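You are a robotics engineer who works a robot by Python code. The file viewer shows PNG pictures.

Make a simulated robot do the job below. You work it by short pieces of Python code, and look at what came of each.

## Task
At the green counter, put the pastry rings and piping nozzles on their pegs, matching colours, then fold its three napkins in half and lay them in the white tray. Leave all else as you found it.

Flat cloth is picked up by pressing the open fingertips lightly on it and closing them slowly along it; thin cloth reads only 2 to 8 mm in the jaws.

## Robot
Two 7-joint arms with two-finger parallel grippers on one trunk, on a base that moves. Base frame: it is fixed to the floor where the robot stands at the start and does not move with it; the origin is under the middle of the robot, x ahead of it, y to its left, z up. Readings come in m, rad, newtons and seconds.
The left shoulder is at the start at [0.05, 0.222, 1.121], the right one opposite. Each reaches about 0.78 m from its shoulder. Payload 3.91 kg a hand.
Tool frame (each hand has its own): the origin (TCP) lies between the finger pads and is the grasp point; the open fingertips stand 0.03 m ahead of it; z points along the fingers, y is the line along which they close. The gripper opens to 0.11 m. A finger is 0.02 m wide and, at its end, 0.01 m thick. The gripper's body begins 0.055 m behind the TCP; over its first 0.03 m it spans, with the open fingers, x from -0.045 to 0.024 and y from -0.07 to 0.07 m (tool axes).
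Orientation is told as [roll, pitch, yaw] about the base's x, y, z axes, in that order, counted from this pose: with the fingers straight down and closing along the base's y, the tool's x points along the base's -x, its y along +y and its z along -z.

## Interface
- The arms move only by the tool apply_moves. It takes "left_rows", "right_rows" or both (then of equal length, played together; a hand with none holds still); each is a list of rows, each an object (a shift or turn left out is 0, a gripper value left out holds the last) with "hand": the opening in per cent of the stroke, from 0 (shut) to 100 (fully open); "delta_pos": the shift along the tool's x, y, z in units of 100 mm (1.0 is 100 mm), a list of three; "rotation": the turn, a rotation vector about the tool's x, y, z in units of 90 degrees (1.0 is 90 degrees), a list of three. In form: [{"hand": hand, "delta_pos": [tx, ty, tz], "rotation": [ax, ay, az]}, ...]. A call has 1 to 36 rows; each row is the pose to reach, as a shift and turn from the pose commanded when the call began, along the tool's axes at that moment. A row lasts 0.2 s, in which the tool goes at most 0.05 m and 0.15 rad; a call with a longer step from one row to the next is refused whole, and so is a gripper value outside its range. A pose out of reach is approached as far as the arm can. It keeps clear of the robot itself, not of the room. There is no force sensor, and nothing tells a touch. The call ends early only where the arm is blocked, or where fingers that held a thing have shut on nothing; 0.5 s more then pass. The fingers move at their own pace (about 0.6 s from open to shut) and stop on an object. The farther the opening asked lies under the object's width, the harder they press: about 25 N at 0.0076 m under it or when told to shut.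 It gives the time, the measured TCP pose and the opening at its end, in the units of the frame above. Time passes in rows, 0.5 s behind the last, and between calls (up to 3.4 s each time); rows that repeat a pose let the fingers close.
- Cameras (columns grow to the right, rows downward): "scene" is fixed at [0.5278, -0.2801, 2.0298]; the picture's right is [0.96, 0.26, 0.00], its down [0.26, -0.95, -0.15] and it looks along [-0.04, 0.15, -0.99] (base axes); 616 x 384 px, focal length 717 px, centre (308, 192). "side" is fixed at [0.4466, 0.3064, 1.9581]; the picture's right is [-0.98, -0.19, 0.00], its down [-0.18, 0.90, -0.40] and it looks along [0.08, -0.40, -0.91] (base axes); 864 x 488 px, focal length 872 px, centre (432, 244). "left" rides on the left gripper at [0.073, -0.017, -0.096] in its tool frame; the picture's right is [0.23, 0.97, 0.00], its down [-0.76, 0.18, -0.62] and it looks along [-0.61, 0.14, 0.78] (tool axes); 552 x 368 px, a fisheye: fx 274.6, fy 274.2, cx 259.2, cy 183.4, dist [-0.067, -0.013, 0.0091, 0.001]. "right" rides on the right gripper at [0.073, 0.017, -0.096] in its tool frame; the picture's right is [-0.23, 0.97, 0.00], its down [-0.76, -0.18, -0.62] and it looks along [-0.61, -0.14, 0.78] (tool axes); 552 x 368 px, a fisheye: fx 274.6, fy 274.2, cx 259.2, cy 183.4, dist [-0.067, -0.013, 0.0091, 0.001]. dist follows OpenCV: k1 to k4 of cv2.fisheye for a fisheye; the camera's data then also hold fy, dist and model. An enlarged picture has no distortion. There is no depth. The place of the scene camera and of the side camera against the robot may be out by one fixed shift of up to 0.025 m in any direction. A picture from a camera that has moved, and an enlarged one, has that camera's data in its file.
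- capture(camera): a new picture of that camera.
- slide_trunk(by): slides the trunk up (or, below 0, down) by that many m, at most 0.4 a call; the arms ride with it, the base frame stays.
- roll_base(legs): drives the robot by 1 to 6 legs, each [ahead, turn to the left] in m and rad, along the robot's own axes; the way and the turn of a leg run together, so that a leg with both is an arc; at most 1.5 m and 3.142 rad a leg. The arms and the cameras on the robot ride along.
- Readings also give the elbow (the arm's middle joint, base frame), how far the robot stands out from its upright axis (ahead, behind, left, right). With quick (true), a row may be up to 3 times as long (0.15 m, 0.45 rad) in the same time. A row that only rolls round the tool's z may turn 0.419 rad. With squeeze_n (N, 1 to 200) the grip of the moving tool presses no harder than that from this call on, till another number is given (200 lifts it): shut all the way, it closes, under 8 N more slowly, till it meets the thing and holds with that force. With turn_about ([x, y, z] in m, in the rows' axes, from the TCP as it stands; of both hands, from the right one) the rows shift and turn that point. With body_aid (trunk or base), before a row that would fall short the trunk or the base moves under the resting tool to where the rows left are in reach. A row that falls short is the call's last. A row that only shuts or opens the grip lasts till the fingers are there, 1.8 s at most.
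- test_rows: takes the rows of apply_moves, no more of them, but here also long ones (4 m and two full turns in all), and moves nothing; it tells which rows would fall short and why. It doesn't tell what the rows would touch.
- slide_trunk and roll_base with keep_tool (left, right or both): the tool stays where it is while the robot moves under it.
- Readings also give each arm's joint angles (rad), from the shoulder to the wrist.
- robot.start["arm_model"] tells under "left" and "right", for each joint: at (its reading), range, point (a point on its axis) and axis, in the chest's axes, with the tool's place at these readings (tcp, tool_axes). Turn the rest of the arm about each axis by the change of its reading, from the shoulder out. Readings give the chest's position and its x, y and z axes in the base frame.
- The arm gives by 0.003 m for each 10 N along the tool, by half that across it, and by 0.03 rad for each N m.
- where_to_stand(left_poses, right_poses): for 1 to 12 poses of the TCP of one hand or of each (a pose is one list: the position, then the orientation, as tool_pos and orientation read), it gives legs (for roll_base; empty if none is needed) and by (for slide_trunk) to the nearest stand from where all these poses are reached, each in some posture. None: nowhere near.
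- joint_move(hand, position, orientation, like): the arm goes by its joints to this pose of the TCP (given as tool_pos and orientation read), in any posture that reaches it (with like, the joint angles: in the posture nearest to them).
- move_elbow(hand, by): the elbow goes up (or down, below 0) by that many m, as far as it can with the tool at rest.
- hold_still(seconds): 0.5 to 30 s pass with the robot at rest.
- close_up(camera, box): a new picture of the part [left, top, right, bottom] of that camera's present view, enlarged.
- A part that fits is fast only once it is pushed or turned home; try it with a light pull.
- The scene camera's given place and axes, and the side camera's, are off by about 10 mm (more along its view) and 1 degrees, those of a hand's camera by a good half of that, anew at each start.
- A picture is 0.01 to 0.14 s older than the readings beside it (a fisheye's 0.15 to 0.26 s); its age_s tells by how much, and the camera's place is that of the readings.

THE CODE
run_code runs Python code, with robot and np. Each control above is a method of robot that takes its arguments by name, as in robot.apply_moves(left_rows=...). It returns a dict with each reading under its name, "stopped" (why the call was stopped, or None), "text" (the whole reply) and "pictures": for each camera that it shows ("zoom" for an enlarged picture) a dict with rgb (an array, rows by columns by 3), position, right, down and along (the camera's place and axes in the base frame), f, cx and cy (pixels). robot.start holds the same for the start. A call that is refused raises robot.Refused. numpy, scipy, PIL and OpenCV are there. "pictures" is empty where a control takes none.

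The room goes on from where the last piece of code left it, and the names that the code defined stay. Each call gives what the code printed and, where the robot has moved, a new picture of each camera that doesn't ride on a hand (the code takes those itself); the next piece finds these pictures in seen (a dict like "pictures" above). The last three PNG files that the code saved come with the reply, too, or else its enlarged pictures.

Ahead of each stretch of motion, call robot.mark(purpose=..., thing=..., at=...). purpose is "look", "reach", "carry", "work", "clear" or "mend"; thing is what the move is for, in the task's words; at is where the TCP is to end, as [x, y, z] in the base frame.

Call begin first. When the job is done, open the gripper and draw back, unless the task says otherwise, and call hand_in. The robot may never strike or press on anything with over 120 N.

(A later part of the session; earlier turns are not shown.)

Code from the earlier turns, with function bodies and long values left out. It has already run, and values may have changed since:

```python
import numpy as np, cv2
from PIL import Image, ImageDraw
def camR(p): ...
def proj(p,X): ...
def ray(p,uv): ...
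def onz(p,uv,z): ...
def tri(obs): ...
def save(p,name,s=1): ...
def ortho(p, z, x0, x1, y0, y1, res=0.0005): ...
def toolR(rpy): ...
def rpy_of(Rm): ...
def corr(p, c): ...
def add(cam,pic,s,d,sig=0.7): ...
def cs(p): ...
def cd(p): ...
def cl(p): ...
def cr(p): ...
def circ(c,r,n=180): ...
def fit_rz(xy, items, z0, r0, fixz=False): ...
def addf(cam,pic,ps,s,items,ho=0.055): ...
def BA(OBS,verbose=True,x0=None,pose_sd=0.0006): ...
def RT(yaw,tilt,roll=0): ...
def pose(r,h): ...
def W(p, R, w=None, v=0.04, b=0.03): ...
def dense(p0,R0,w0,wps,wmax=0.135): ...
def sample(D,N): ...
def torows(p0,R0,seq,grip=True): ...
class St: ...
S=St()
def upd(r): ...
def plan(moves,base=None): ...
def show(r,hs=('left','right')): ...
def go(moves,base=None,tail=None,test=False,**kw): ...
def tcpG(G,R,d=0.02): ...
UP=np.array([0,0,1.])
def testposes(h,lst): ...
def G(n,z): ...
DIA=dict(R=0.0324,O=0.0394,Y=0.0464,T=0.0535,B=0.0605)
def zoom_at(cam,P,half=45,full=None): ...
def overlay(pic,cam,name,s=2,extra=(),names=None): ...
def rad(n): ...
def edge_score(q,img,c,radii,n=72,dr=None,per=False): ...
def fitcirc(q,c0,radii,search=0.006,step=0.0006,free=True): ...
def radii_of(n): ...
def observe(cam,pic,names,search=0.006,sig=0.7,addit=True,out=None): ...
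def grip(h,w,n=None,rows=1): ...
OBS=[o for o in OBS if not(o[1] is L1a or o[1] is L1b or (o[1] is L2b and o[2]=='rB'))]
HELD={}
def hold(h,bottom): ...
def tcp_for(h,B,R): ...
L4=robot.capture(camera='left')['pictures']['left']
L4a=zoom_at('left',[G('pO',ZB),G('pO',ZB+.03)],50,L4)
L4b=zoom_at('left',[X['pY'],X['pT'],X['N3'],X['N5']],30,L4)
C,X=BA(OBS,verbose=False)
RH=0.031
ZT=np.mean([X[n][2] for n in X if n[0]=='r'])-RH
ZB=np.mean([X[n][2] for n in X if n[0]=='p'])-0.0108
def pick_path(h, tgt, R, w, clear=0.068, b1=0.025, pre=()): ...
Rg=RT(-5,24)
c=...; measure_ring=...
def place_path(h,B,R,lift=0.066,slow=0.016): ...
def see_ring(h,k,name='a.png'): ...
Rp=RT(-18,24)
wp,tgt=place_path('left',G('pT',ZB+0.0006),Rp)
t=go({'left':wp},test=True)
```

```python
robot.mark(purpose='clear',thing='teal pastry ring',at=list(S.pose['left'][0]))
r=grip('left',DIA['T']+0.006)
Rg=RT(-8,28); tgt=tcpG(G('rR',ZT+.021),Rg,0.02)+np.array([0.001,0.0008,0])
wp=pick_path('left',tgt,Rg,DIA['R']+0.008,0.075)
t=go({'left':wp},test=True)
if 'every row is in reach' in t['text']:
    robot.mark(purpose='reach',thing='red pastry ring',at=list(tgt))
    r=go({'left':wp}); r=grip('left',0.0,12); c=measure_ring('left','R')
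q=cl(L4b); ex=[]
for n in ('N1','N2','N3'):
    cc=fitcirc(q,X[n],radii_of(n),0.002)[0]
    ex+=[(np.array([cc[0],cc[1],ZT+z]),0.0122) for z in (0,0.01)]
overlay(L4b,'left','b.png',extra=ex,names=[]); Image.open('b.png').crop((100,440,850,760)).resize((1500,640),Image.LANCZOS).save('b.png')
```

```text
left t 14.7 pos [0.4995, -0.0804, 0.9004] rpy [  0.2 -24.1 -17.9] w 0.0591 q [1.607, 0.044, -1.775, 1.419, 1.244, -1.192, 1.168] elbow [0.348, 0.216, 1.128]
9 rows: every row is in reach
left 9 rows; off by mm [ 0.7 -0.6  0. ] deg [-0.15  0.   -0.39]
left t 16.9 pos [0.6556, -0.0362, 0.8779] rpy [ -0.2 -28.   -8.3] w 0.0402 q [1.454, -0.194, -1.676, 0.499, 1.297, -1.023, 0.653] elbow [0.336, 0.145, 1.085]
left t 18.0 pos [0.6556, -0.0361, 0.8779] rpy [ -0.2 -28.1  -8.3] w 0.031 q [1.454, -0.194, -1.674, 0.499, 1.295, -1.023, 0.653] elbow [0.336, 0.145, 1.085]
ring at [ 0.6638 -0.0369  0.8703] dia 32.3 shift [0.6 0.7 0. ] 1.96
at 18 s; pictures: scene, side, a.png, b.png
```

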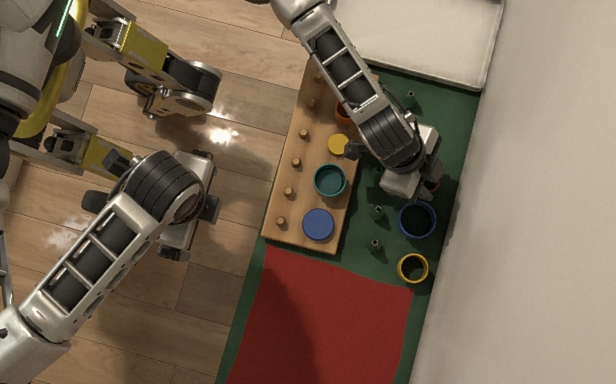

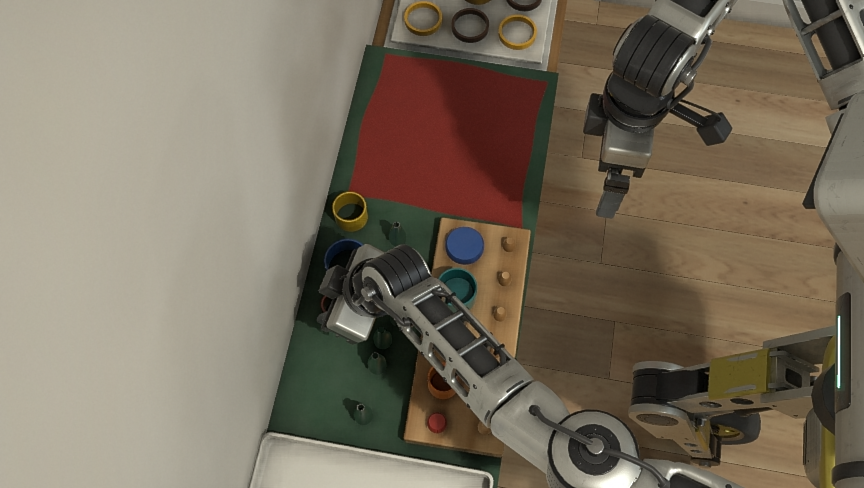

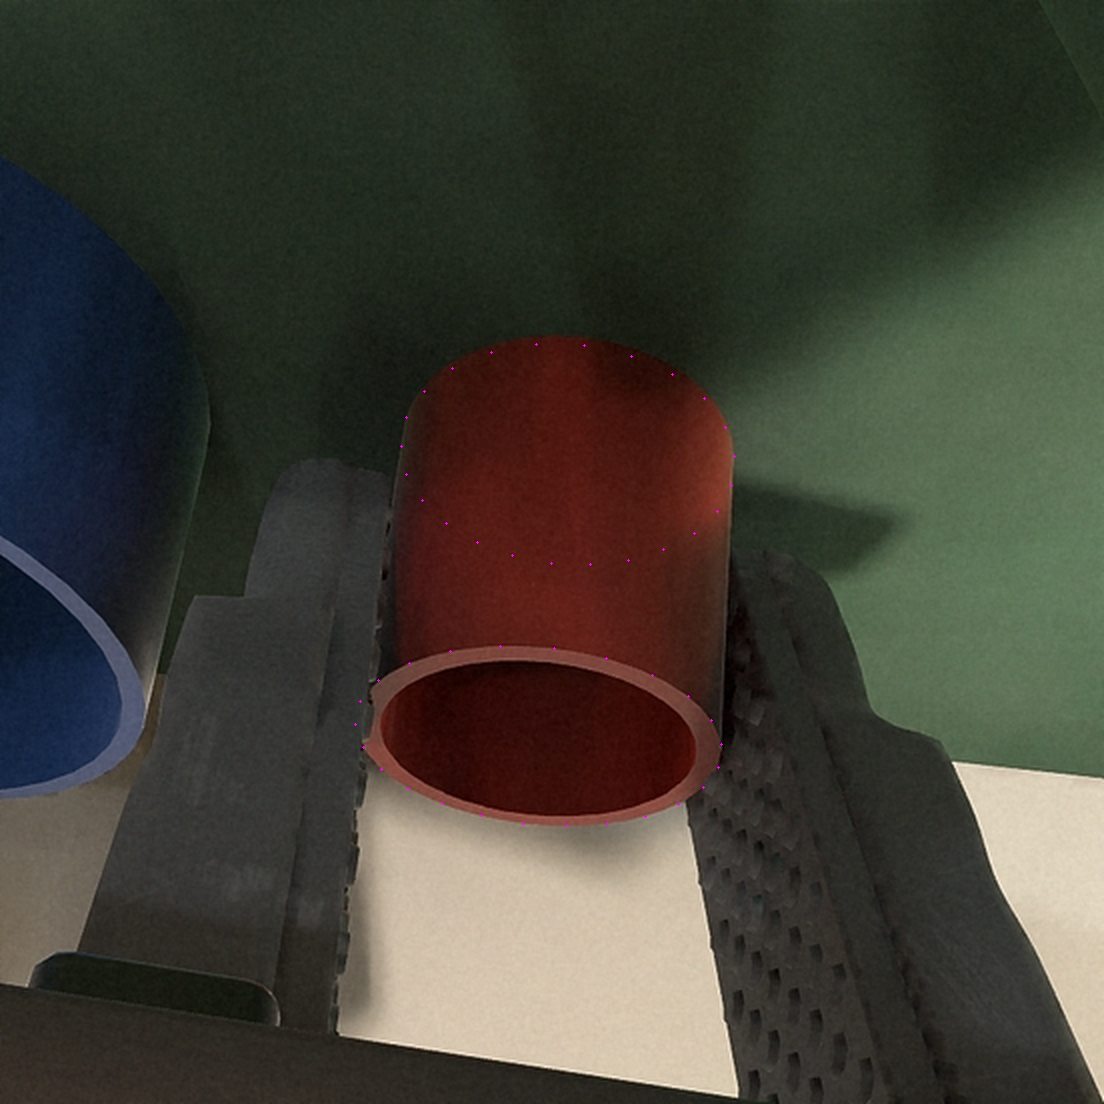

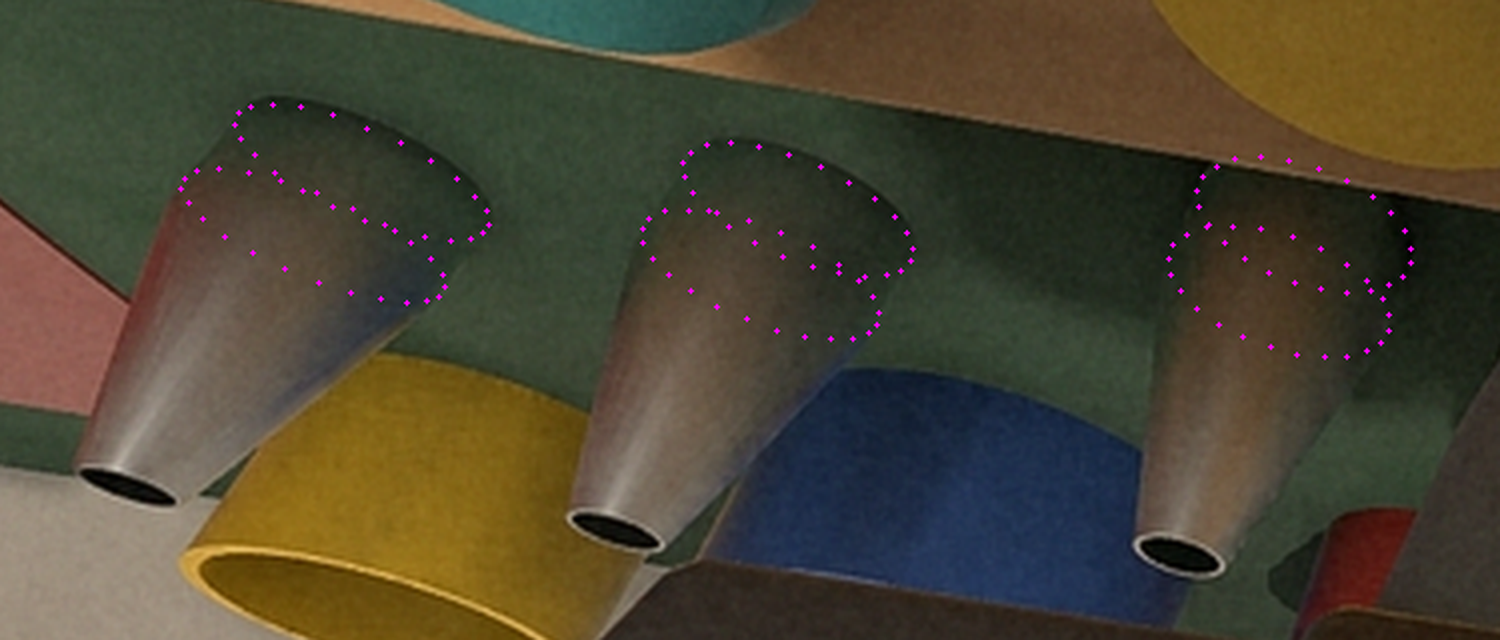

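```python
hold('left',[c[0],c[1],ZT])
Rp=RT(-42,28)
wp,tgt=place_path('left',G('pR',ZB+0.0004),Rp,lift=0.068)
t=go({'left':wp},test=True)
if 'every row is in reach' in t['text']:
    robot.mark(purpose='carry',thing='red pastry ring',at=list(tgt))
    r=go({'left':wp}); see_ring('left','R')
```

```text
held bottom in tool [0.0109 0.0005 0.038 ]
12 rows: every row is in reach
left 12 rows; off by mm [-0.5 -0.6  0. ] deg [0.03 0.41 0.27]
left t 20.8 pos [0.494, 0.0945, 0.9002] rpy [ -0.3 -27.7 -41.6] w 0.031 q [1.593, 0.71, -1.761, 1.834, 1.323, -0.956, 0.483] elbow [0.289, 0.401, 1.119]
ring top off peg mm [ 0.6 -1.4] dia 32.4 1.7
at 21 s; pictures: scene, side, a.png
```

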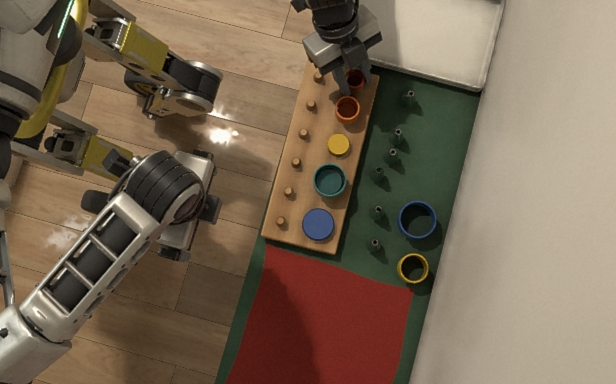

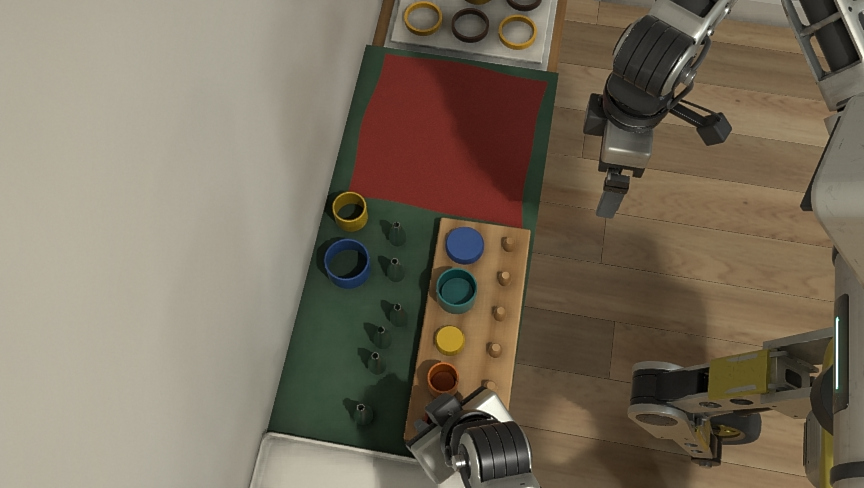

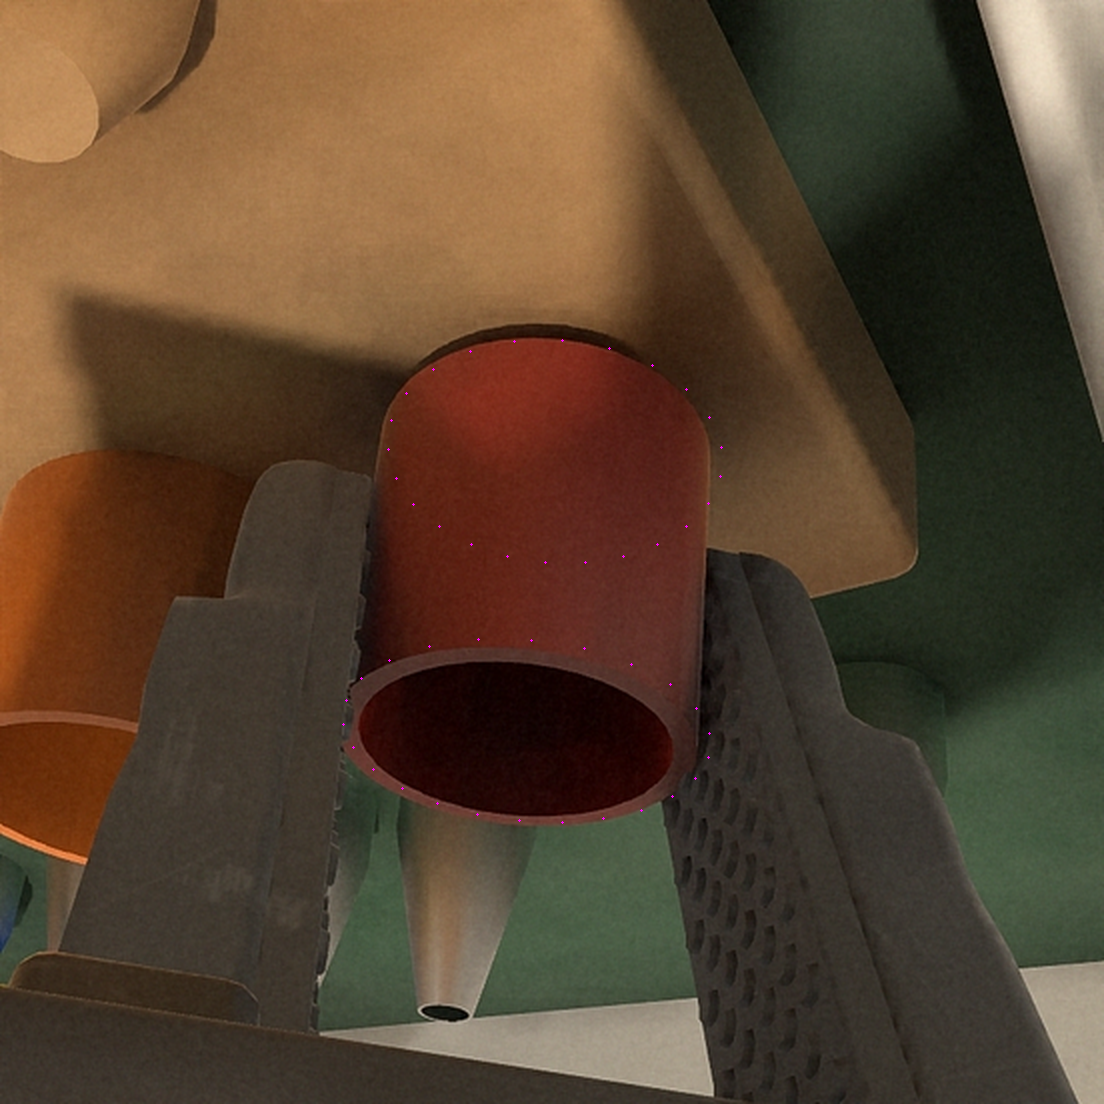

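```python
robot.mark(purpose='clear',thing='red pastry ring',at=list(S.pose['left'][0]))
r=grip('left',DIA['R']+0.006)
see_ring('left','R','b.png')
ZT=0.8388; ZB=0.8605; ND=0.0247
def nozzle_tcp(n,R): return tcpG(G(n,ZT+0.0092),R,0.025)
def measure_noz(h,n,name='a.png'):
    F=robot.capture(camera=h)['pictures'][h]; z=zoom_at(h,[X[n],G(n,ZT)],45,F); q=corr(z,C[h])
    c,rr,s=fitcirc(q,X[n],radii_of(n),0.003); print('tip at',np.round(c,4),'dia',round(rr*2000,1),'shift',np.round((c-X[n])*1000,1),round(s,2))
    overlay(z,h,name,extra=[(c,rr),(np.array([c[0],c[1],ZT]),ND/2)],names=[]); return c
Rg=RT(-20,10); tgt=nozzle_tcp('N6',Rg)
wp=pick_path('left',tgt,Rg,ND+0.010,0.078)
t=go({'left':wp},test=True)
if 'every row is in reach' in t['text']:
    robot.mark(purpose='reach',thing='piping nozzle',at=list(tgt))
    r=go({'left':wp}); r=grip('left',0.0,9); c=measure_noz('left','N6')
```

```text
left t 21.3 pos [0.4939, 0.0945, 0.9001] rpy [ -0.3 -27.7 -41.6] w 0.038 q [1.593, 0.71, -1.761, 1.836, 1.323, -0.955, 0.485] elbow [0.289, 0.401, 1.119]
ring top off peg mm [ 0.3 -1.2] dia 32.4 1.81
9 rows: every row is in reach
left 9 rows; off by mm [-0.1  0.4 -0.1] deg [ 0.16 -0.39 -0.17]
left t 23.6 pos [0.5919, 0.0952, 0.8725] rpy [  0.3 -10.3 -20.2] w 0.035 q [1.534, 0.288, -1.738, 1.052, 1.548, -1.236, 0.429] elbow [0.341, 0.288, 1.108]
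left t 25.1 pos [0.5919, 0.0951, 0.8731] rpy [  0.3 -10.3 -20.2] w 0.0227 q [1.534, 0.288, -1.738, 1.052, 1.548, -1.237, 0.431] elbow [0.341, 0.288, 1.108]
tip at [0.5962 0.0938 0.8841] dia 9.3 shift [0.2 0.6 0. ] 2.5
at 25 s; pictures: scene, side, b.png, a.png
```

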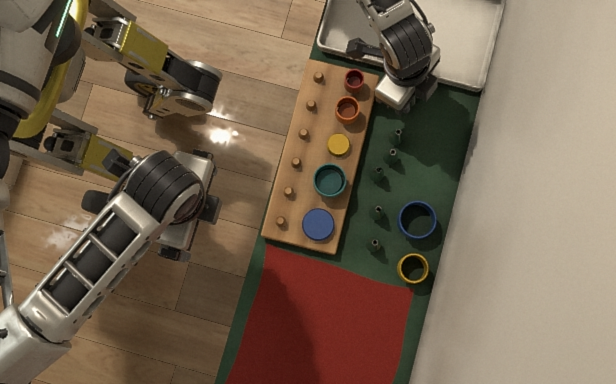

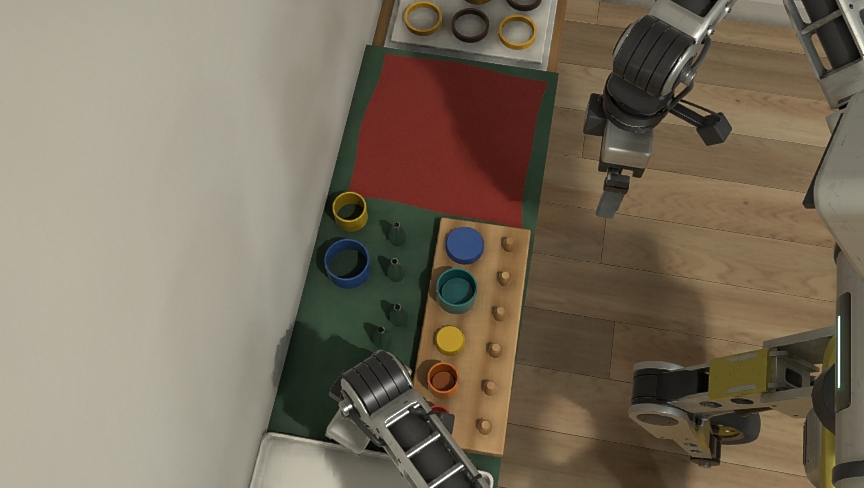

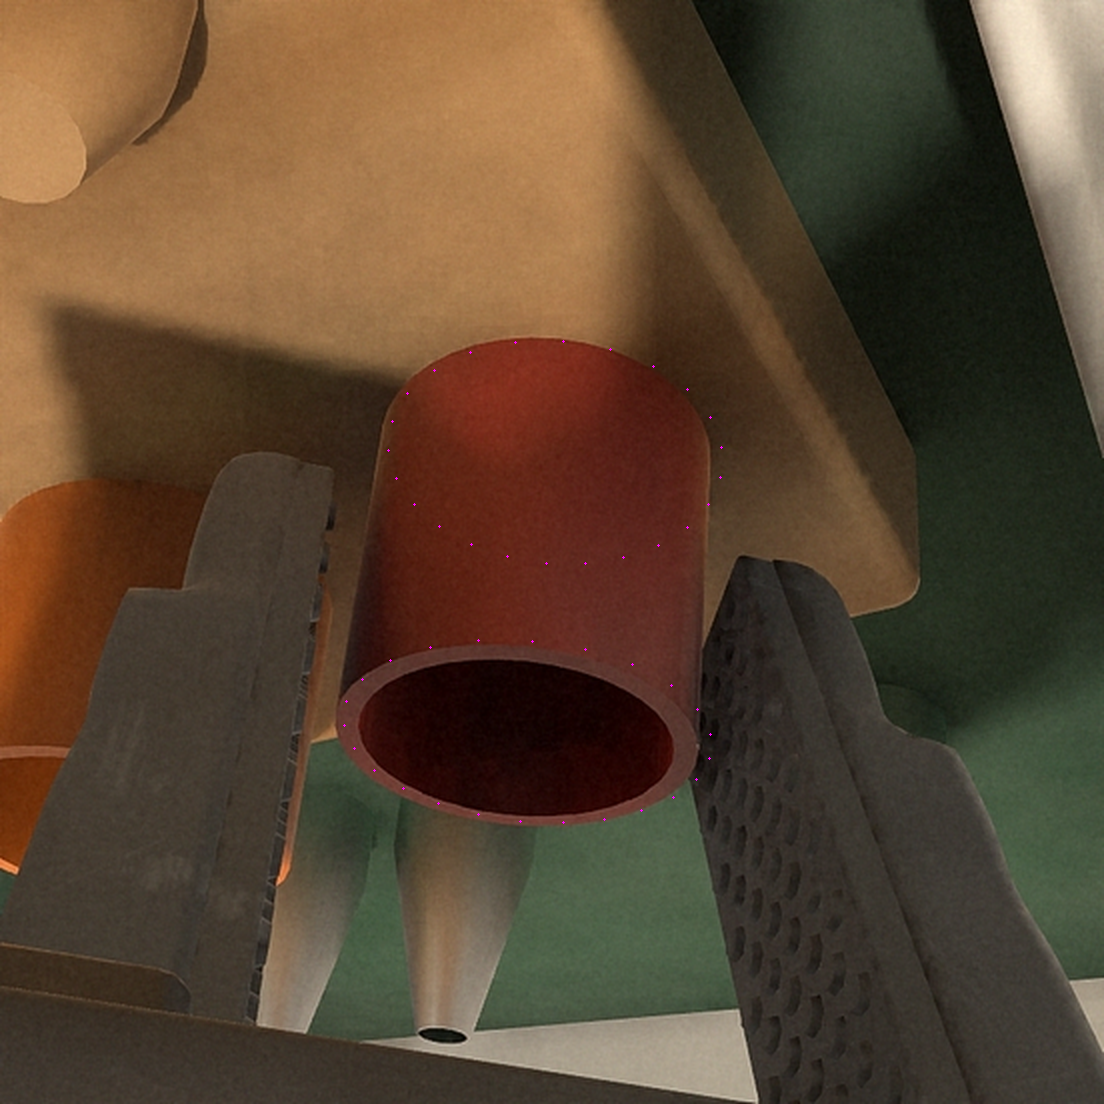

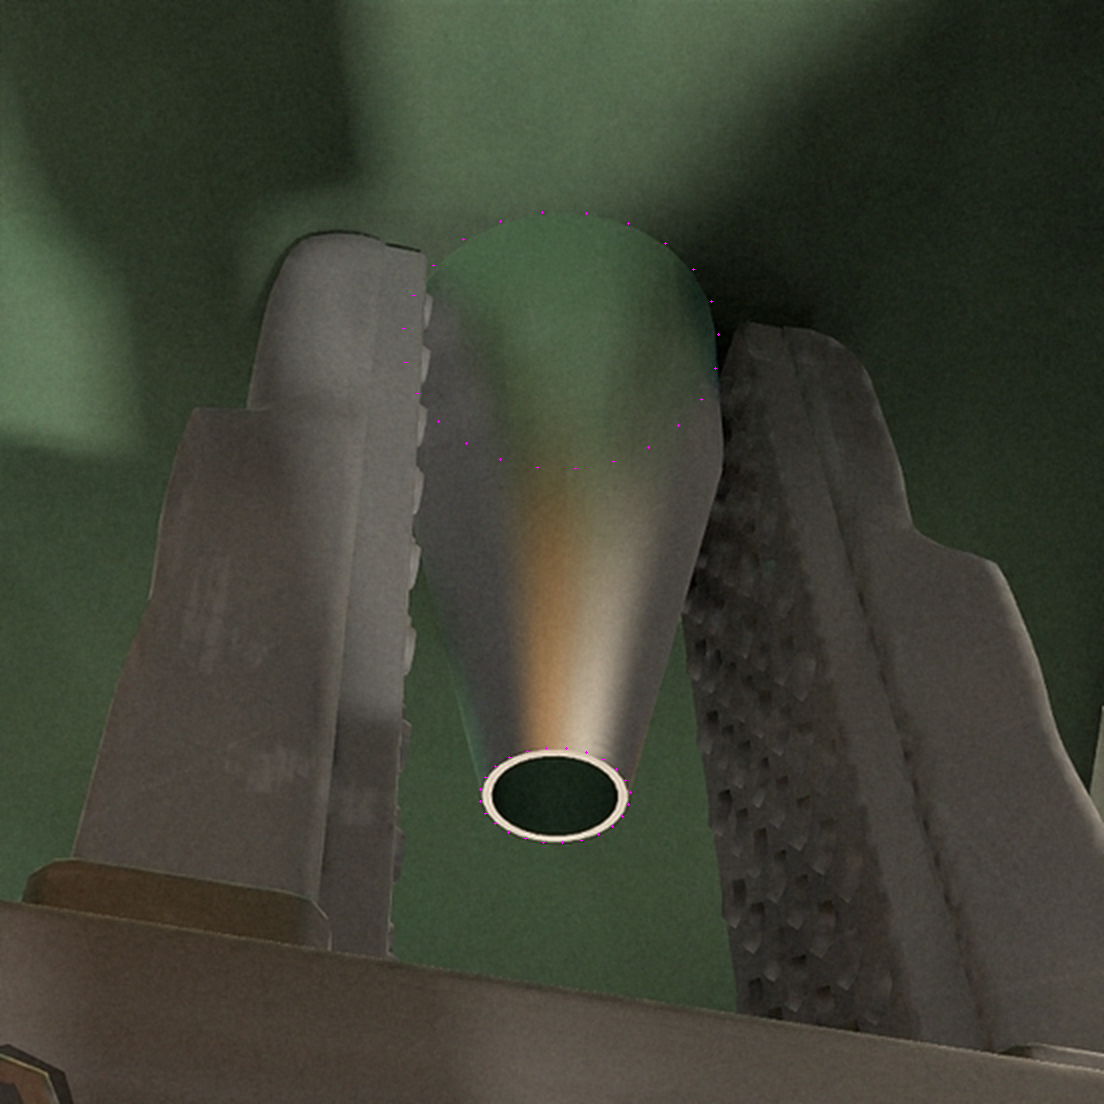

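```python
hold('left',[c[0],c[1],ZT])
Rp=RT(-12,10)
p0,R0_=S.pose['left']; tgt=tcp_for('left',G('P6',ZB+0.0004),Rp); top=p0[2]+0.078
wp=[W([p0[0],p0[1],top],R0_,b=0.028),W([tgt[0],tgt[1],top],Rp,b=0.022),W(tgt+UP*0.023,Rp,v=0.015)]
t=go({'left':wp},test=True)
def see_noz(h,name='a.png',P=None):
    F=robot.capture(camera=h)['pictures'][h]; p0,R0_=S.pose[h]; Bm=p0+R0_@HELD[h][0]; T=Bm+R0_@HELD[h][1]*0.0452
    z=zoom_at(h,[Bm-UP*0.015,T],45,F); ex=[(Bm,ND/2),(T,0.0045)]
    if P: ex+=[(G(P,ZB),0.0092)]
    overlay(z,h,name,extra=ex,names=[])
if 'every row is in reach' in t['text']:
    robot.mark(purpose='carry',thing='piping nozzle',at=list(tgt))
    r=go({'left':wp}); see_noz('left',P='P6')
```

```text
held bottom in tool [0.0017 0.0001 0.0346]
9 rows: every row is in reach
left 9 rows; off by mm [0.2 0.1 0.1] deg [-0.18  0.25 -0.24]
left t 27.4 pos [0.4371, 0.0847, 0.9183] rpy [ -0.2  -9.8 -12.2] w 0.0227 q [1.703, 0.55, -1.78, 1.874, 1.484, -1.325, 1.126] elbow [0.312, 0.361, 1.152]
at 27 s; pictures: scene, side, a.png
```

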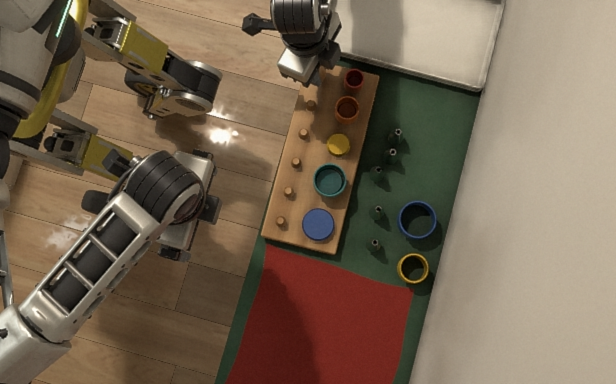

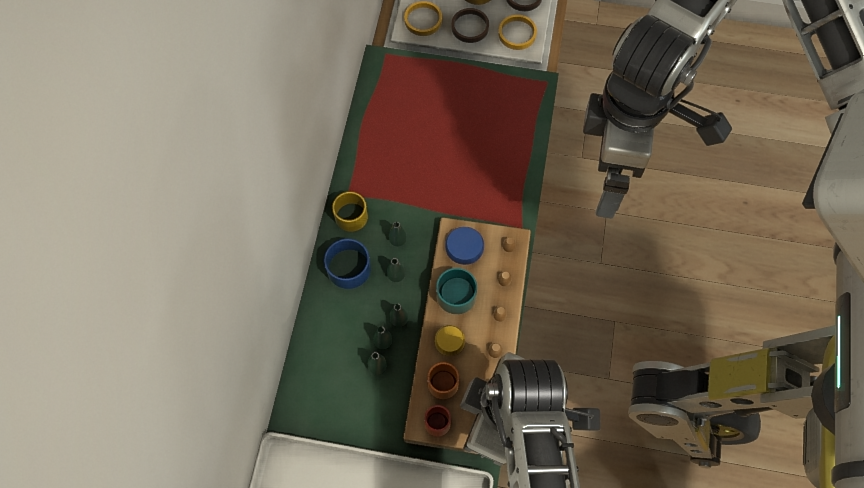

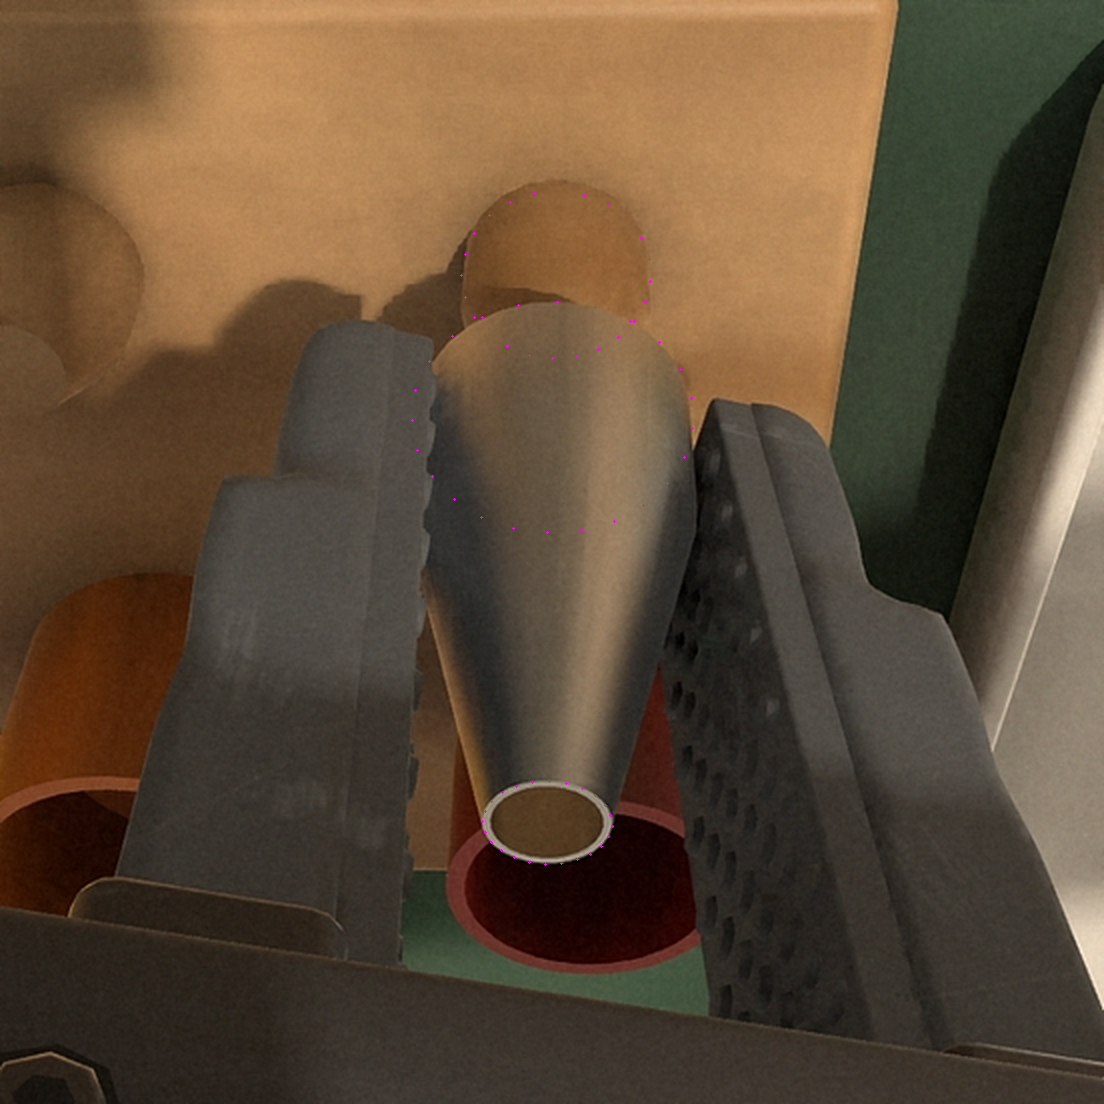

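```python
r=go({'left':[W(tgt,Rp,v=0.010)]})
robot.mark(purpose='clear',thing='piping nozzle',at=list(tgt))
r=grip('left',ND+0.007); see_noz('left','b.png',P='P6')
Rg=RT(-60,11); tgt=nozzle_tcp('N5',Rg)
wp=pick_path('left',tgt,Rg,ND+0.009,0.086)
t=go({'left':wp},test=True)
if 'every row is in reach' in t['text']:
    robot.mark(purpose='reach',thing='piping nozzle',at=list(tgt))
    r=go({'left':wp}); r=grip('left',0.0,9); c=measure_noz('left','N5')
```

```text
left 3 rows; off by mm [-0.2 -0.4 -0. ] deg [-0.04 -0.19  0.2 ]
left t 28.4 pos [0.4367, 0.0842, 0.8952] rpy [  0.  -10.2 -11.8] w 0.0227 q [1.689, 0.538, -1.834, 1.873, 1.443, -1.272, 1.154] elbow [0.314, 0.358, 1.145]
left t 28.9 pos [0.4368, 0.0842, 0.8951] rpy [  0.  -10.2 -11.8] w 0.0317 q [1.689, 0.538, -1.834, 1.873, 1.443, -1.272, 1.154] elbow [0.314, 0.358, 1.145]
12 rows: every row is in reach
left 12 rows; off by mm [-0.   0.2 -0.4] deg [ 0.18 -0.09  0.16]
left t 31.7 pos [0.5905, 0.0299, 0.8721] rpy [  0.2 -10.9 -59.9] w 0.0347 q [1.494, 0.115, -1.681, 0.848, 1.649, -1.25, -0.325] elbow [0.347, 0.237, 1.098]
left t 33.0 pos [0.5905, 0.0302, 0.8726] rpy [  0.2 -10.9 -59.9] w 0.0233 q [1.494, 0.117, -1.679, 0.848, 1.649, -1.251, -0.325] elbow [0.347, 0.237, 1.099]
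tip at [0.5944 0.0249 0.8839] dia 9.4 shift [ 1.5 -0.6  0. ] 2.47
at 33 s; pictures: scene, side, b.png, a.png
```

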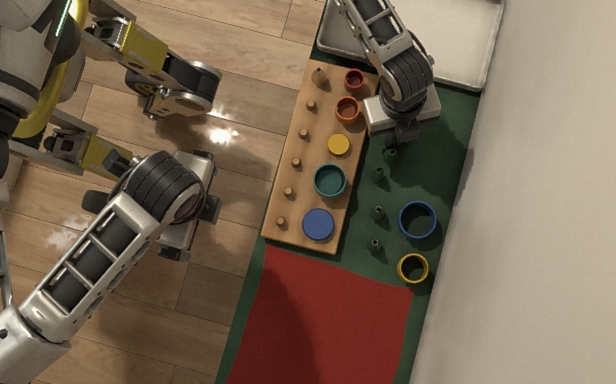

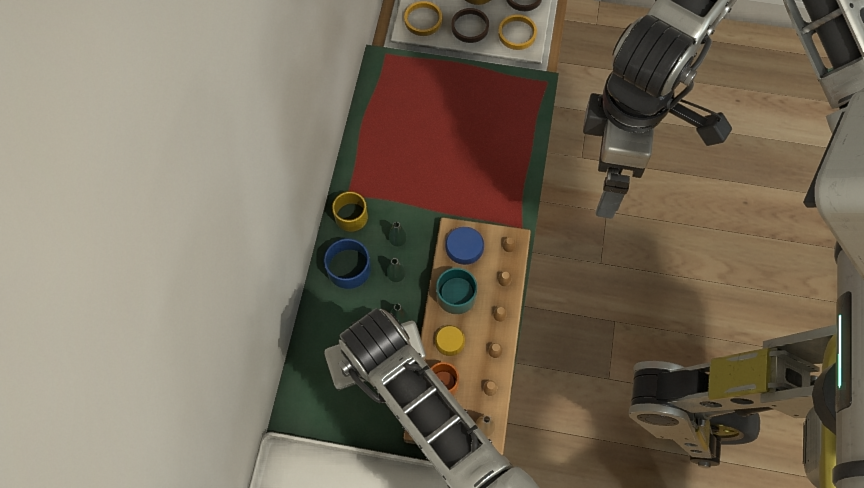

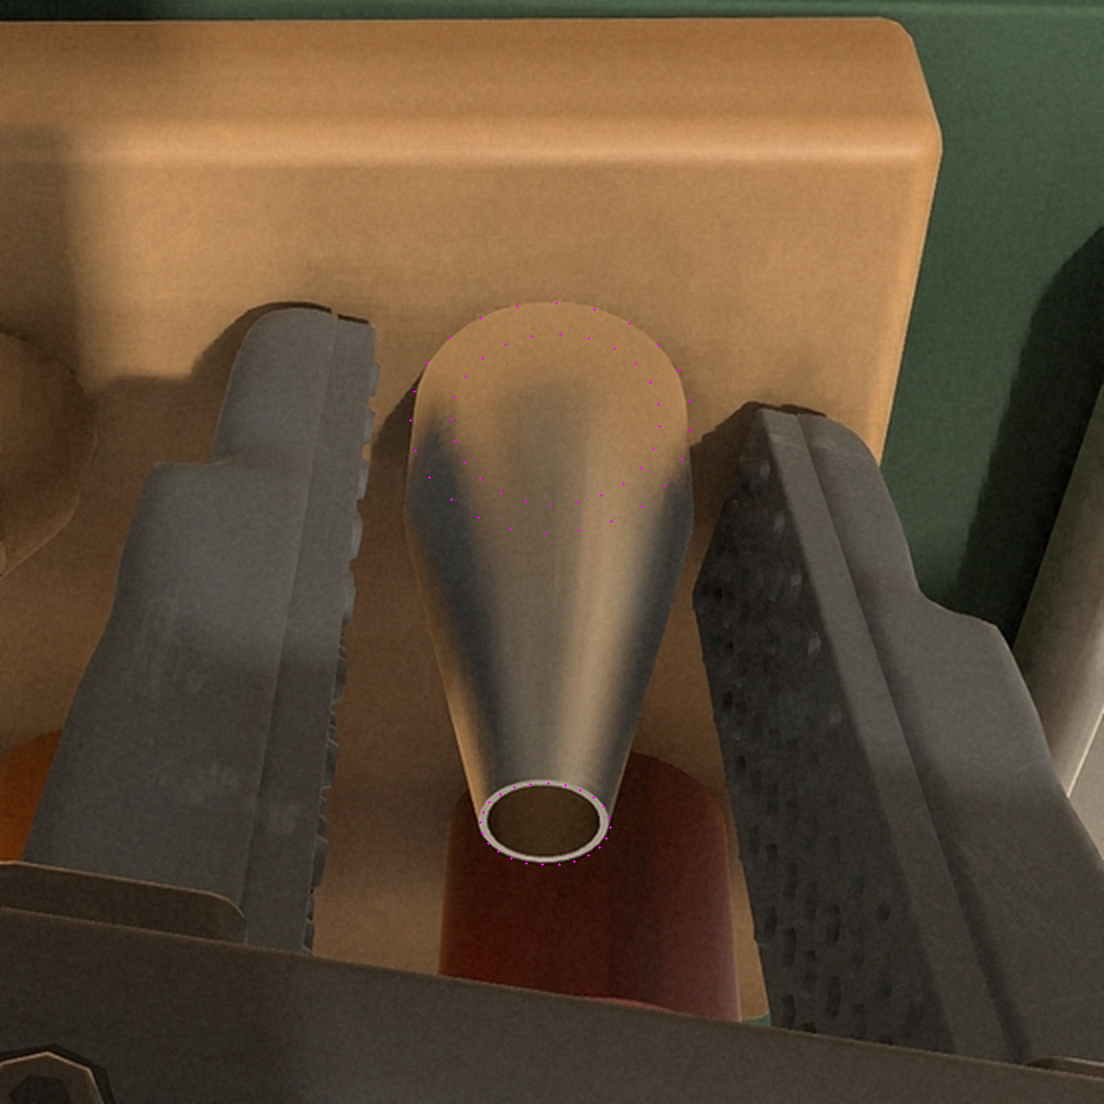

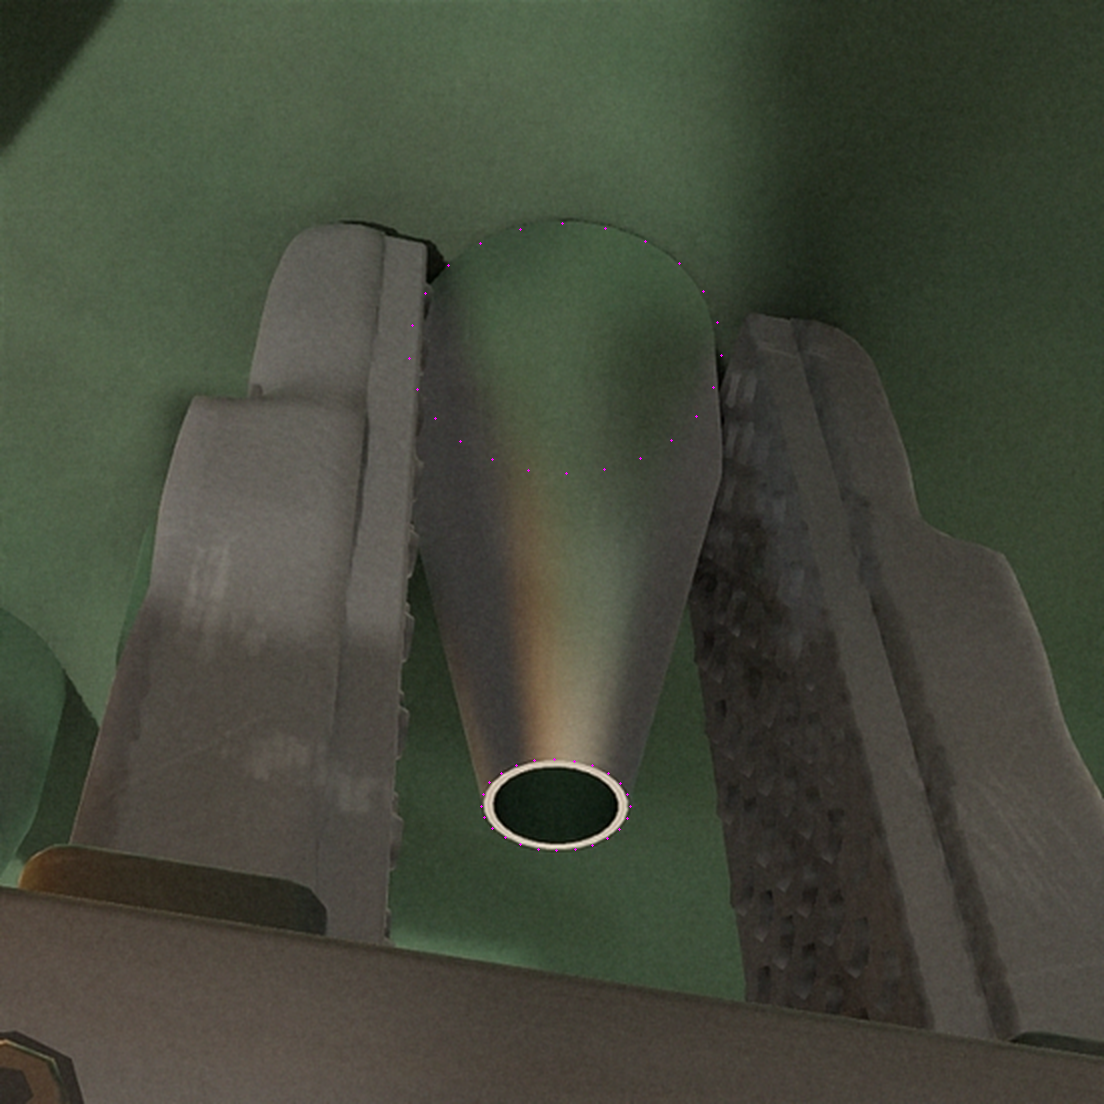

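```python
def hold_noz(h,n,c):
    p0,R0_=S.pose[h]; b=(np.array([c[0],c[1],ZT])+G(n,ZT))/2; b=b-R0_[:,1]*((b-p0)@R0_[:,1]); hold(h,b)
def carry_noz(h,P,Rp):
    p0,R0_=S.pose[h]; tgt=tcp_for(h,G(P,ZB+0.0004),Rp); top=p0[2]+0.082
    wp=[W([p0[0],p0[1],top],R0_,b=0.028),W([tgt[0],tgt[1],top],Rp,b=0.022),W(tgt+UP*0.02,Rp,v=0.02,b=0),W(tgt,Rp,v=0.010)]
    t=go({h:wp},test=True)
    if 'every row is in reach' not in t['text']: return False
    robot.mark(purpose='carry',thing='piping nozzle',at=list(tgt))
    go({h:wp}); see_noz(h,'b.png',P=P); return True
hold_noz('left','N5',c)
carry_noz('left','P5',RT(-42,11))
```

```text
held bottom in tool [ 0.0006 -0.      0.0343]
11 rows: every row is in reach
left 11 rows; off by mm [0.3 0.2 0.5] deg [-0.29  0.26  0.1 ]
left t 35.6 pos [0.4387, 0.0381, 0.8952] rpy [ -0.4 -11.  -41.8] w 0.0233 q [1.648, 0.447, -1.789, 1.791, 1.489, -1.215, 0.634] elbow [0.326, 0.333, 1.137]
at 36 s; pictures: scene, side, b.png
```

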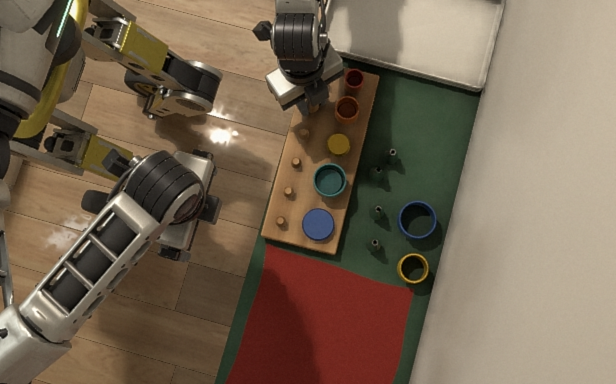

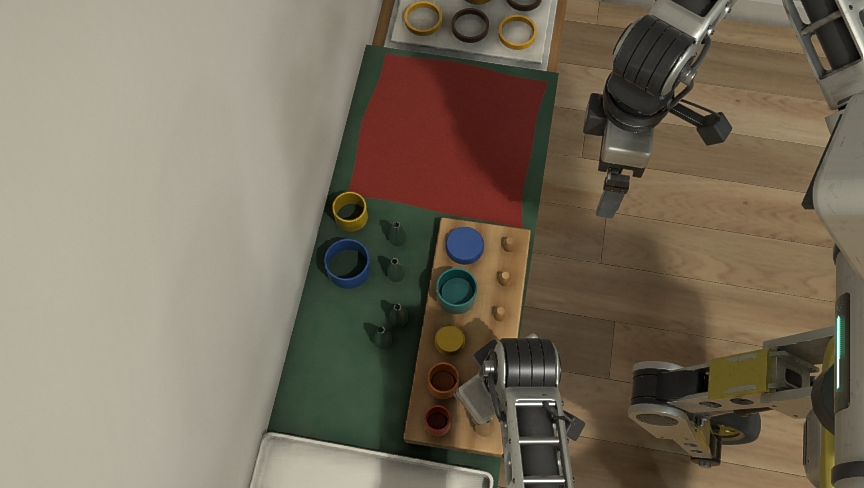

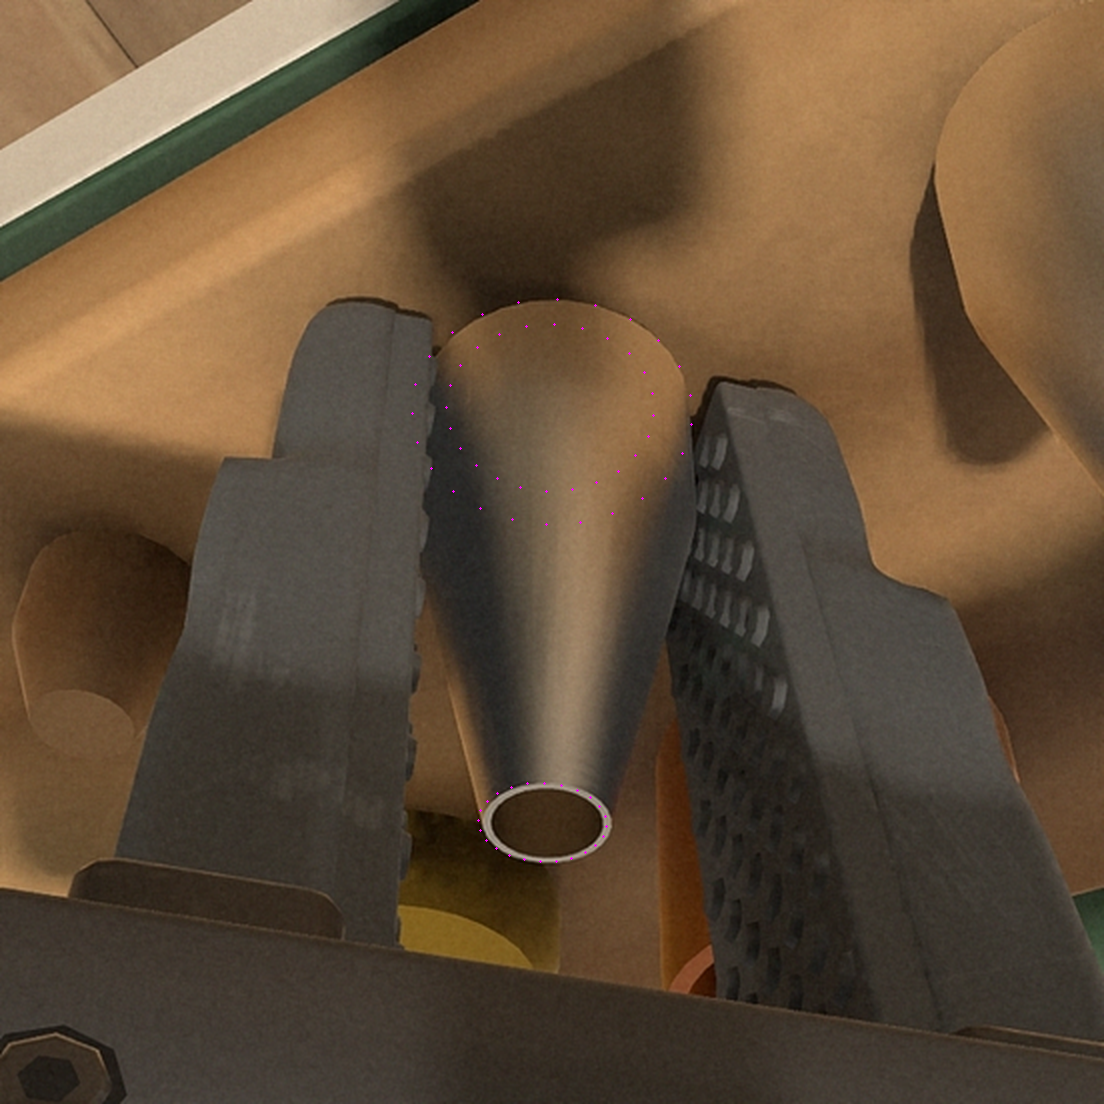

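```python
robot.mark(purpose='clear',thing='piping nozzle',at=list(S.pose['left'][0]))
r=grip('left',ND+0.007)
p0,R0_=S.pose['left']
wl=[W(p0+UP*0.085,R0_,b=0.04),W([0.44,0.33,1.10],RT(0,0),0.05)]
Rg=RT(0,24); tgt=tcpG(G('rY',ZT+.022),Rg,0.02)
wr=[W([tgt[0]-0.004,tgt[1],ZT+0.115],Rg,DIA['Y']+0.016,b=0.03),W(tgt,Rg,v=0.025)]
t=go({'left':wl,'right':wr},test=True)
if 'every row is in reach' in t['text']:
    robot.mark(purpose='reach',thing='yellow pastry ring',at=list(tgt))
    r=go({'left':wl,'right':wr}); r=grip('right',0.0,12); c=measure_ring('right','Y')
    R2=robot.capture(camera='right')['pictures']['right']; L5=robot.capture(camera='left')['pictures']['left']
    R2b=zoom_at('right',[X['rB'],X['N2']],40,R2); overlay(R2b,'right','b.png'); save(L5,'c.png',2)
```

```text
left t 36.2 pos [0.4387, 0.0382, 0.8952] rpy [ -0.4 -11.1 -41.8] w 0.0313 q [1.646, 0.447, -1.787, 1.791, 1.487, -1.215, 0.634] elbow [0.326, 0.333, 1.137]
13 rows: every row is in reach
left 13 rows; off by mm [ 0.1 -1.1  1.5] deg [ 0.4  -0.12 -0.29]
right 13 rows; off by mm [ 0.2 -0.6  0.2] deg [0.   0.11 0.  ]
left t 39.3 pos [0.4401, 0.3289, 1.1015] rpy [ 0.4 -0.1 -0.3] w 0.0493 q [2.044, 1.023, -1.656, 1.593, 1.824, -1.883, 0.593] elbow [0.204, 0.466, 1.199]
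right t 39.3 pos [0.6671, -0.1797, 0.8793] rpy [  0.  -23.9   0. ] w 0.064 q [1.548, 0.346, -1.82, 0.887, -1.667, 1.007, -2.519] elbow [0.336, -0.305, 1.111]
right t 40.8 pos [0.6672, -0.1797, 0.8792] rpy [  0.  -23.9   0. ] w 0.0453 q [1.548, 0.346, -1.82, 0.887, -1.667, 1.007, -2.519] elbow [0.336, -0.305, 1.111]
ring at [ 0.6752 -0.1798  0.8702] dia 46.2 shift [ 0.1 -0.7  0. ] 1.46
at 41 s; pictures: scene, side, a.png, b.png, c.png
```

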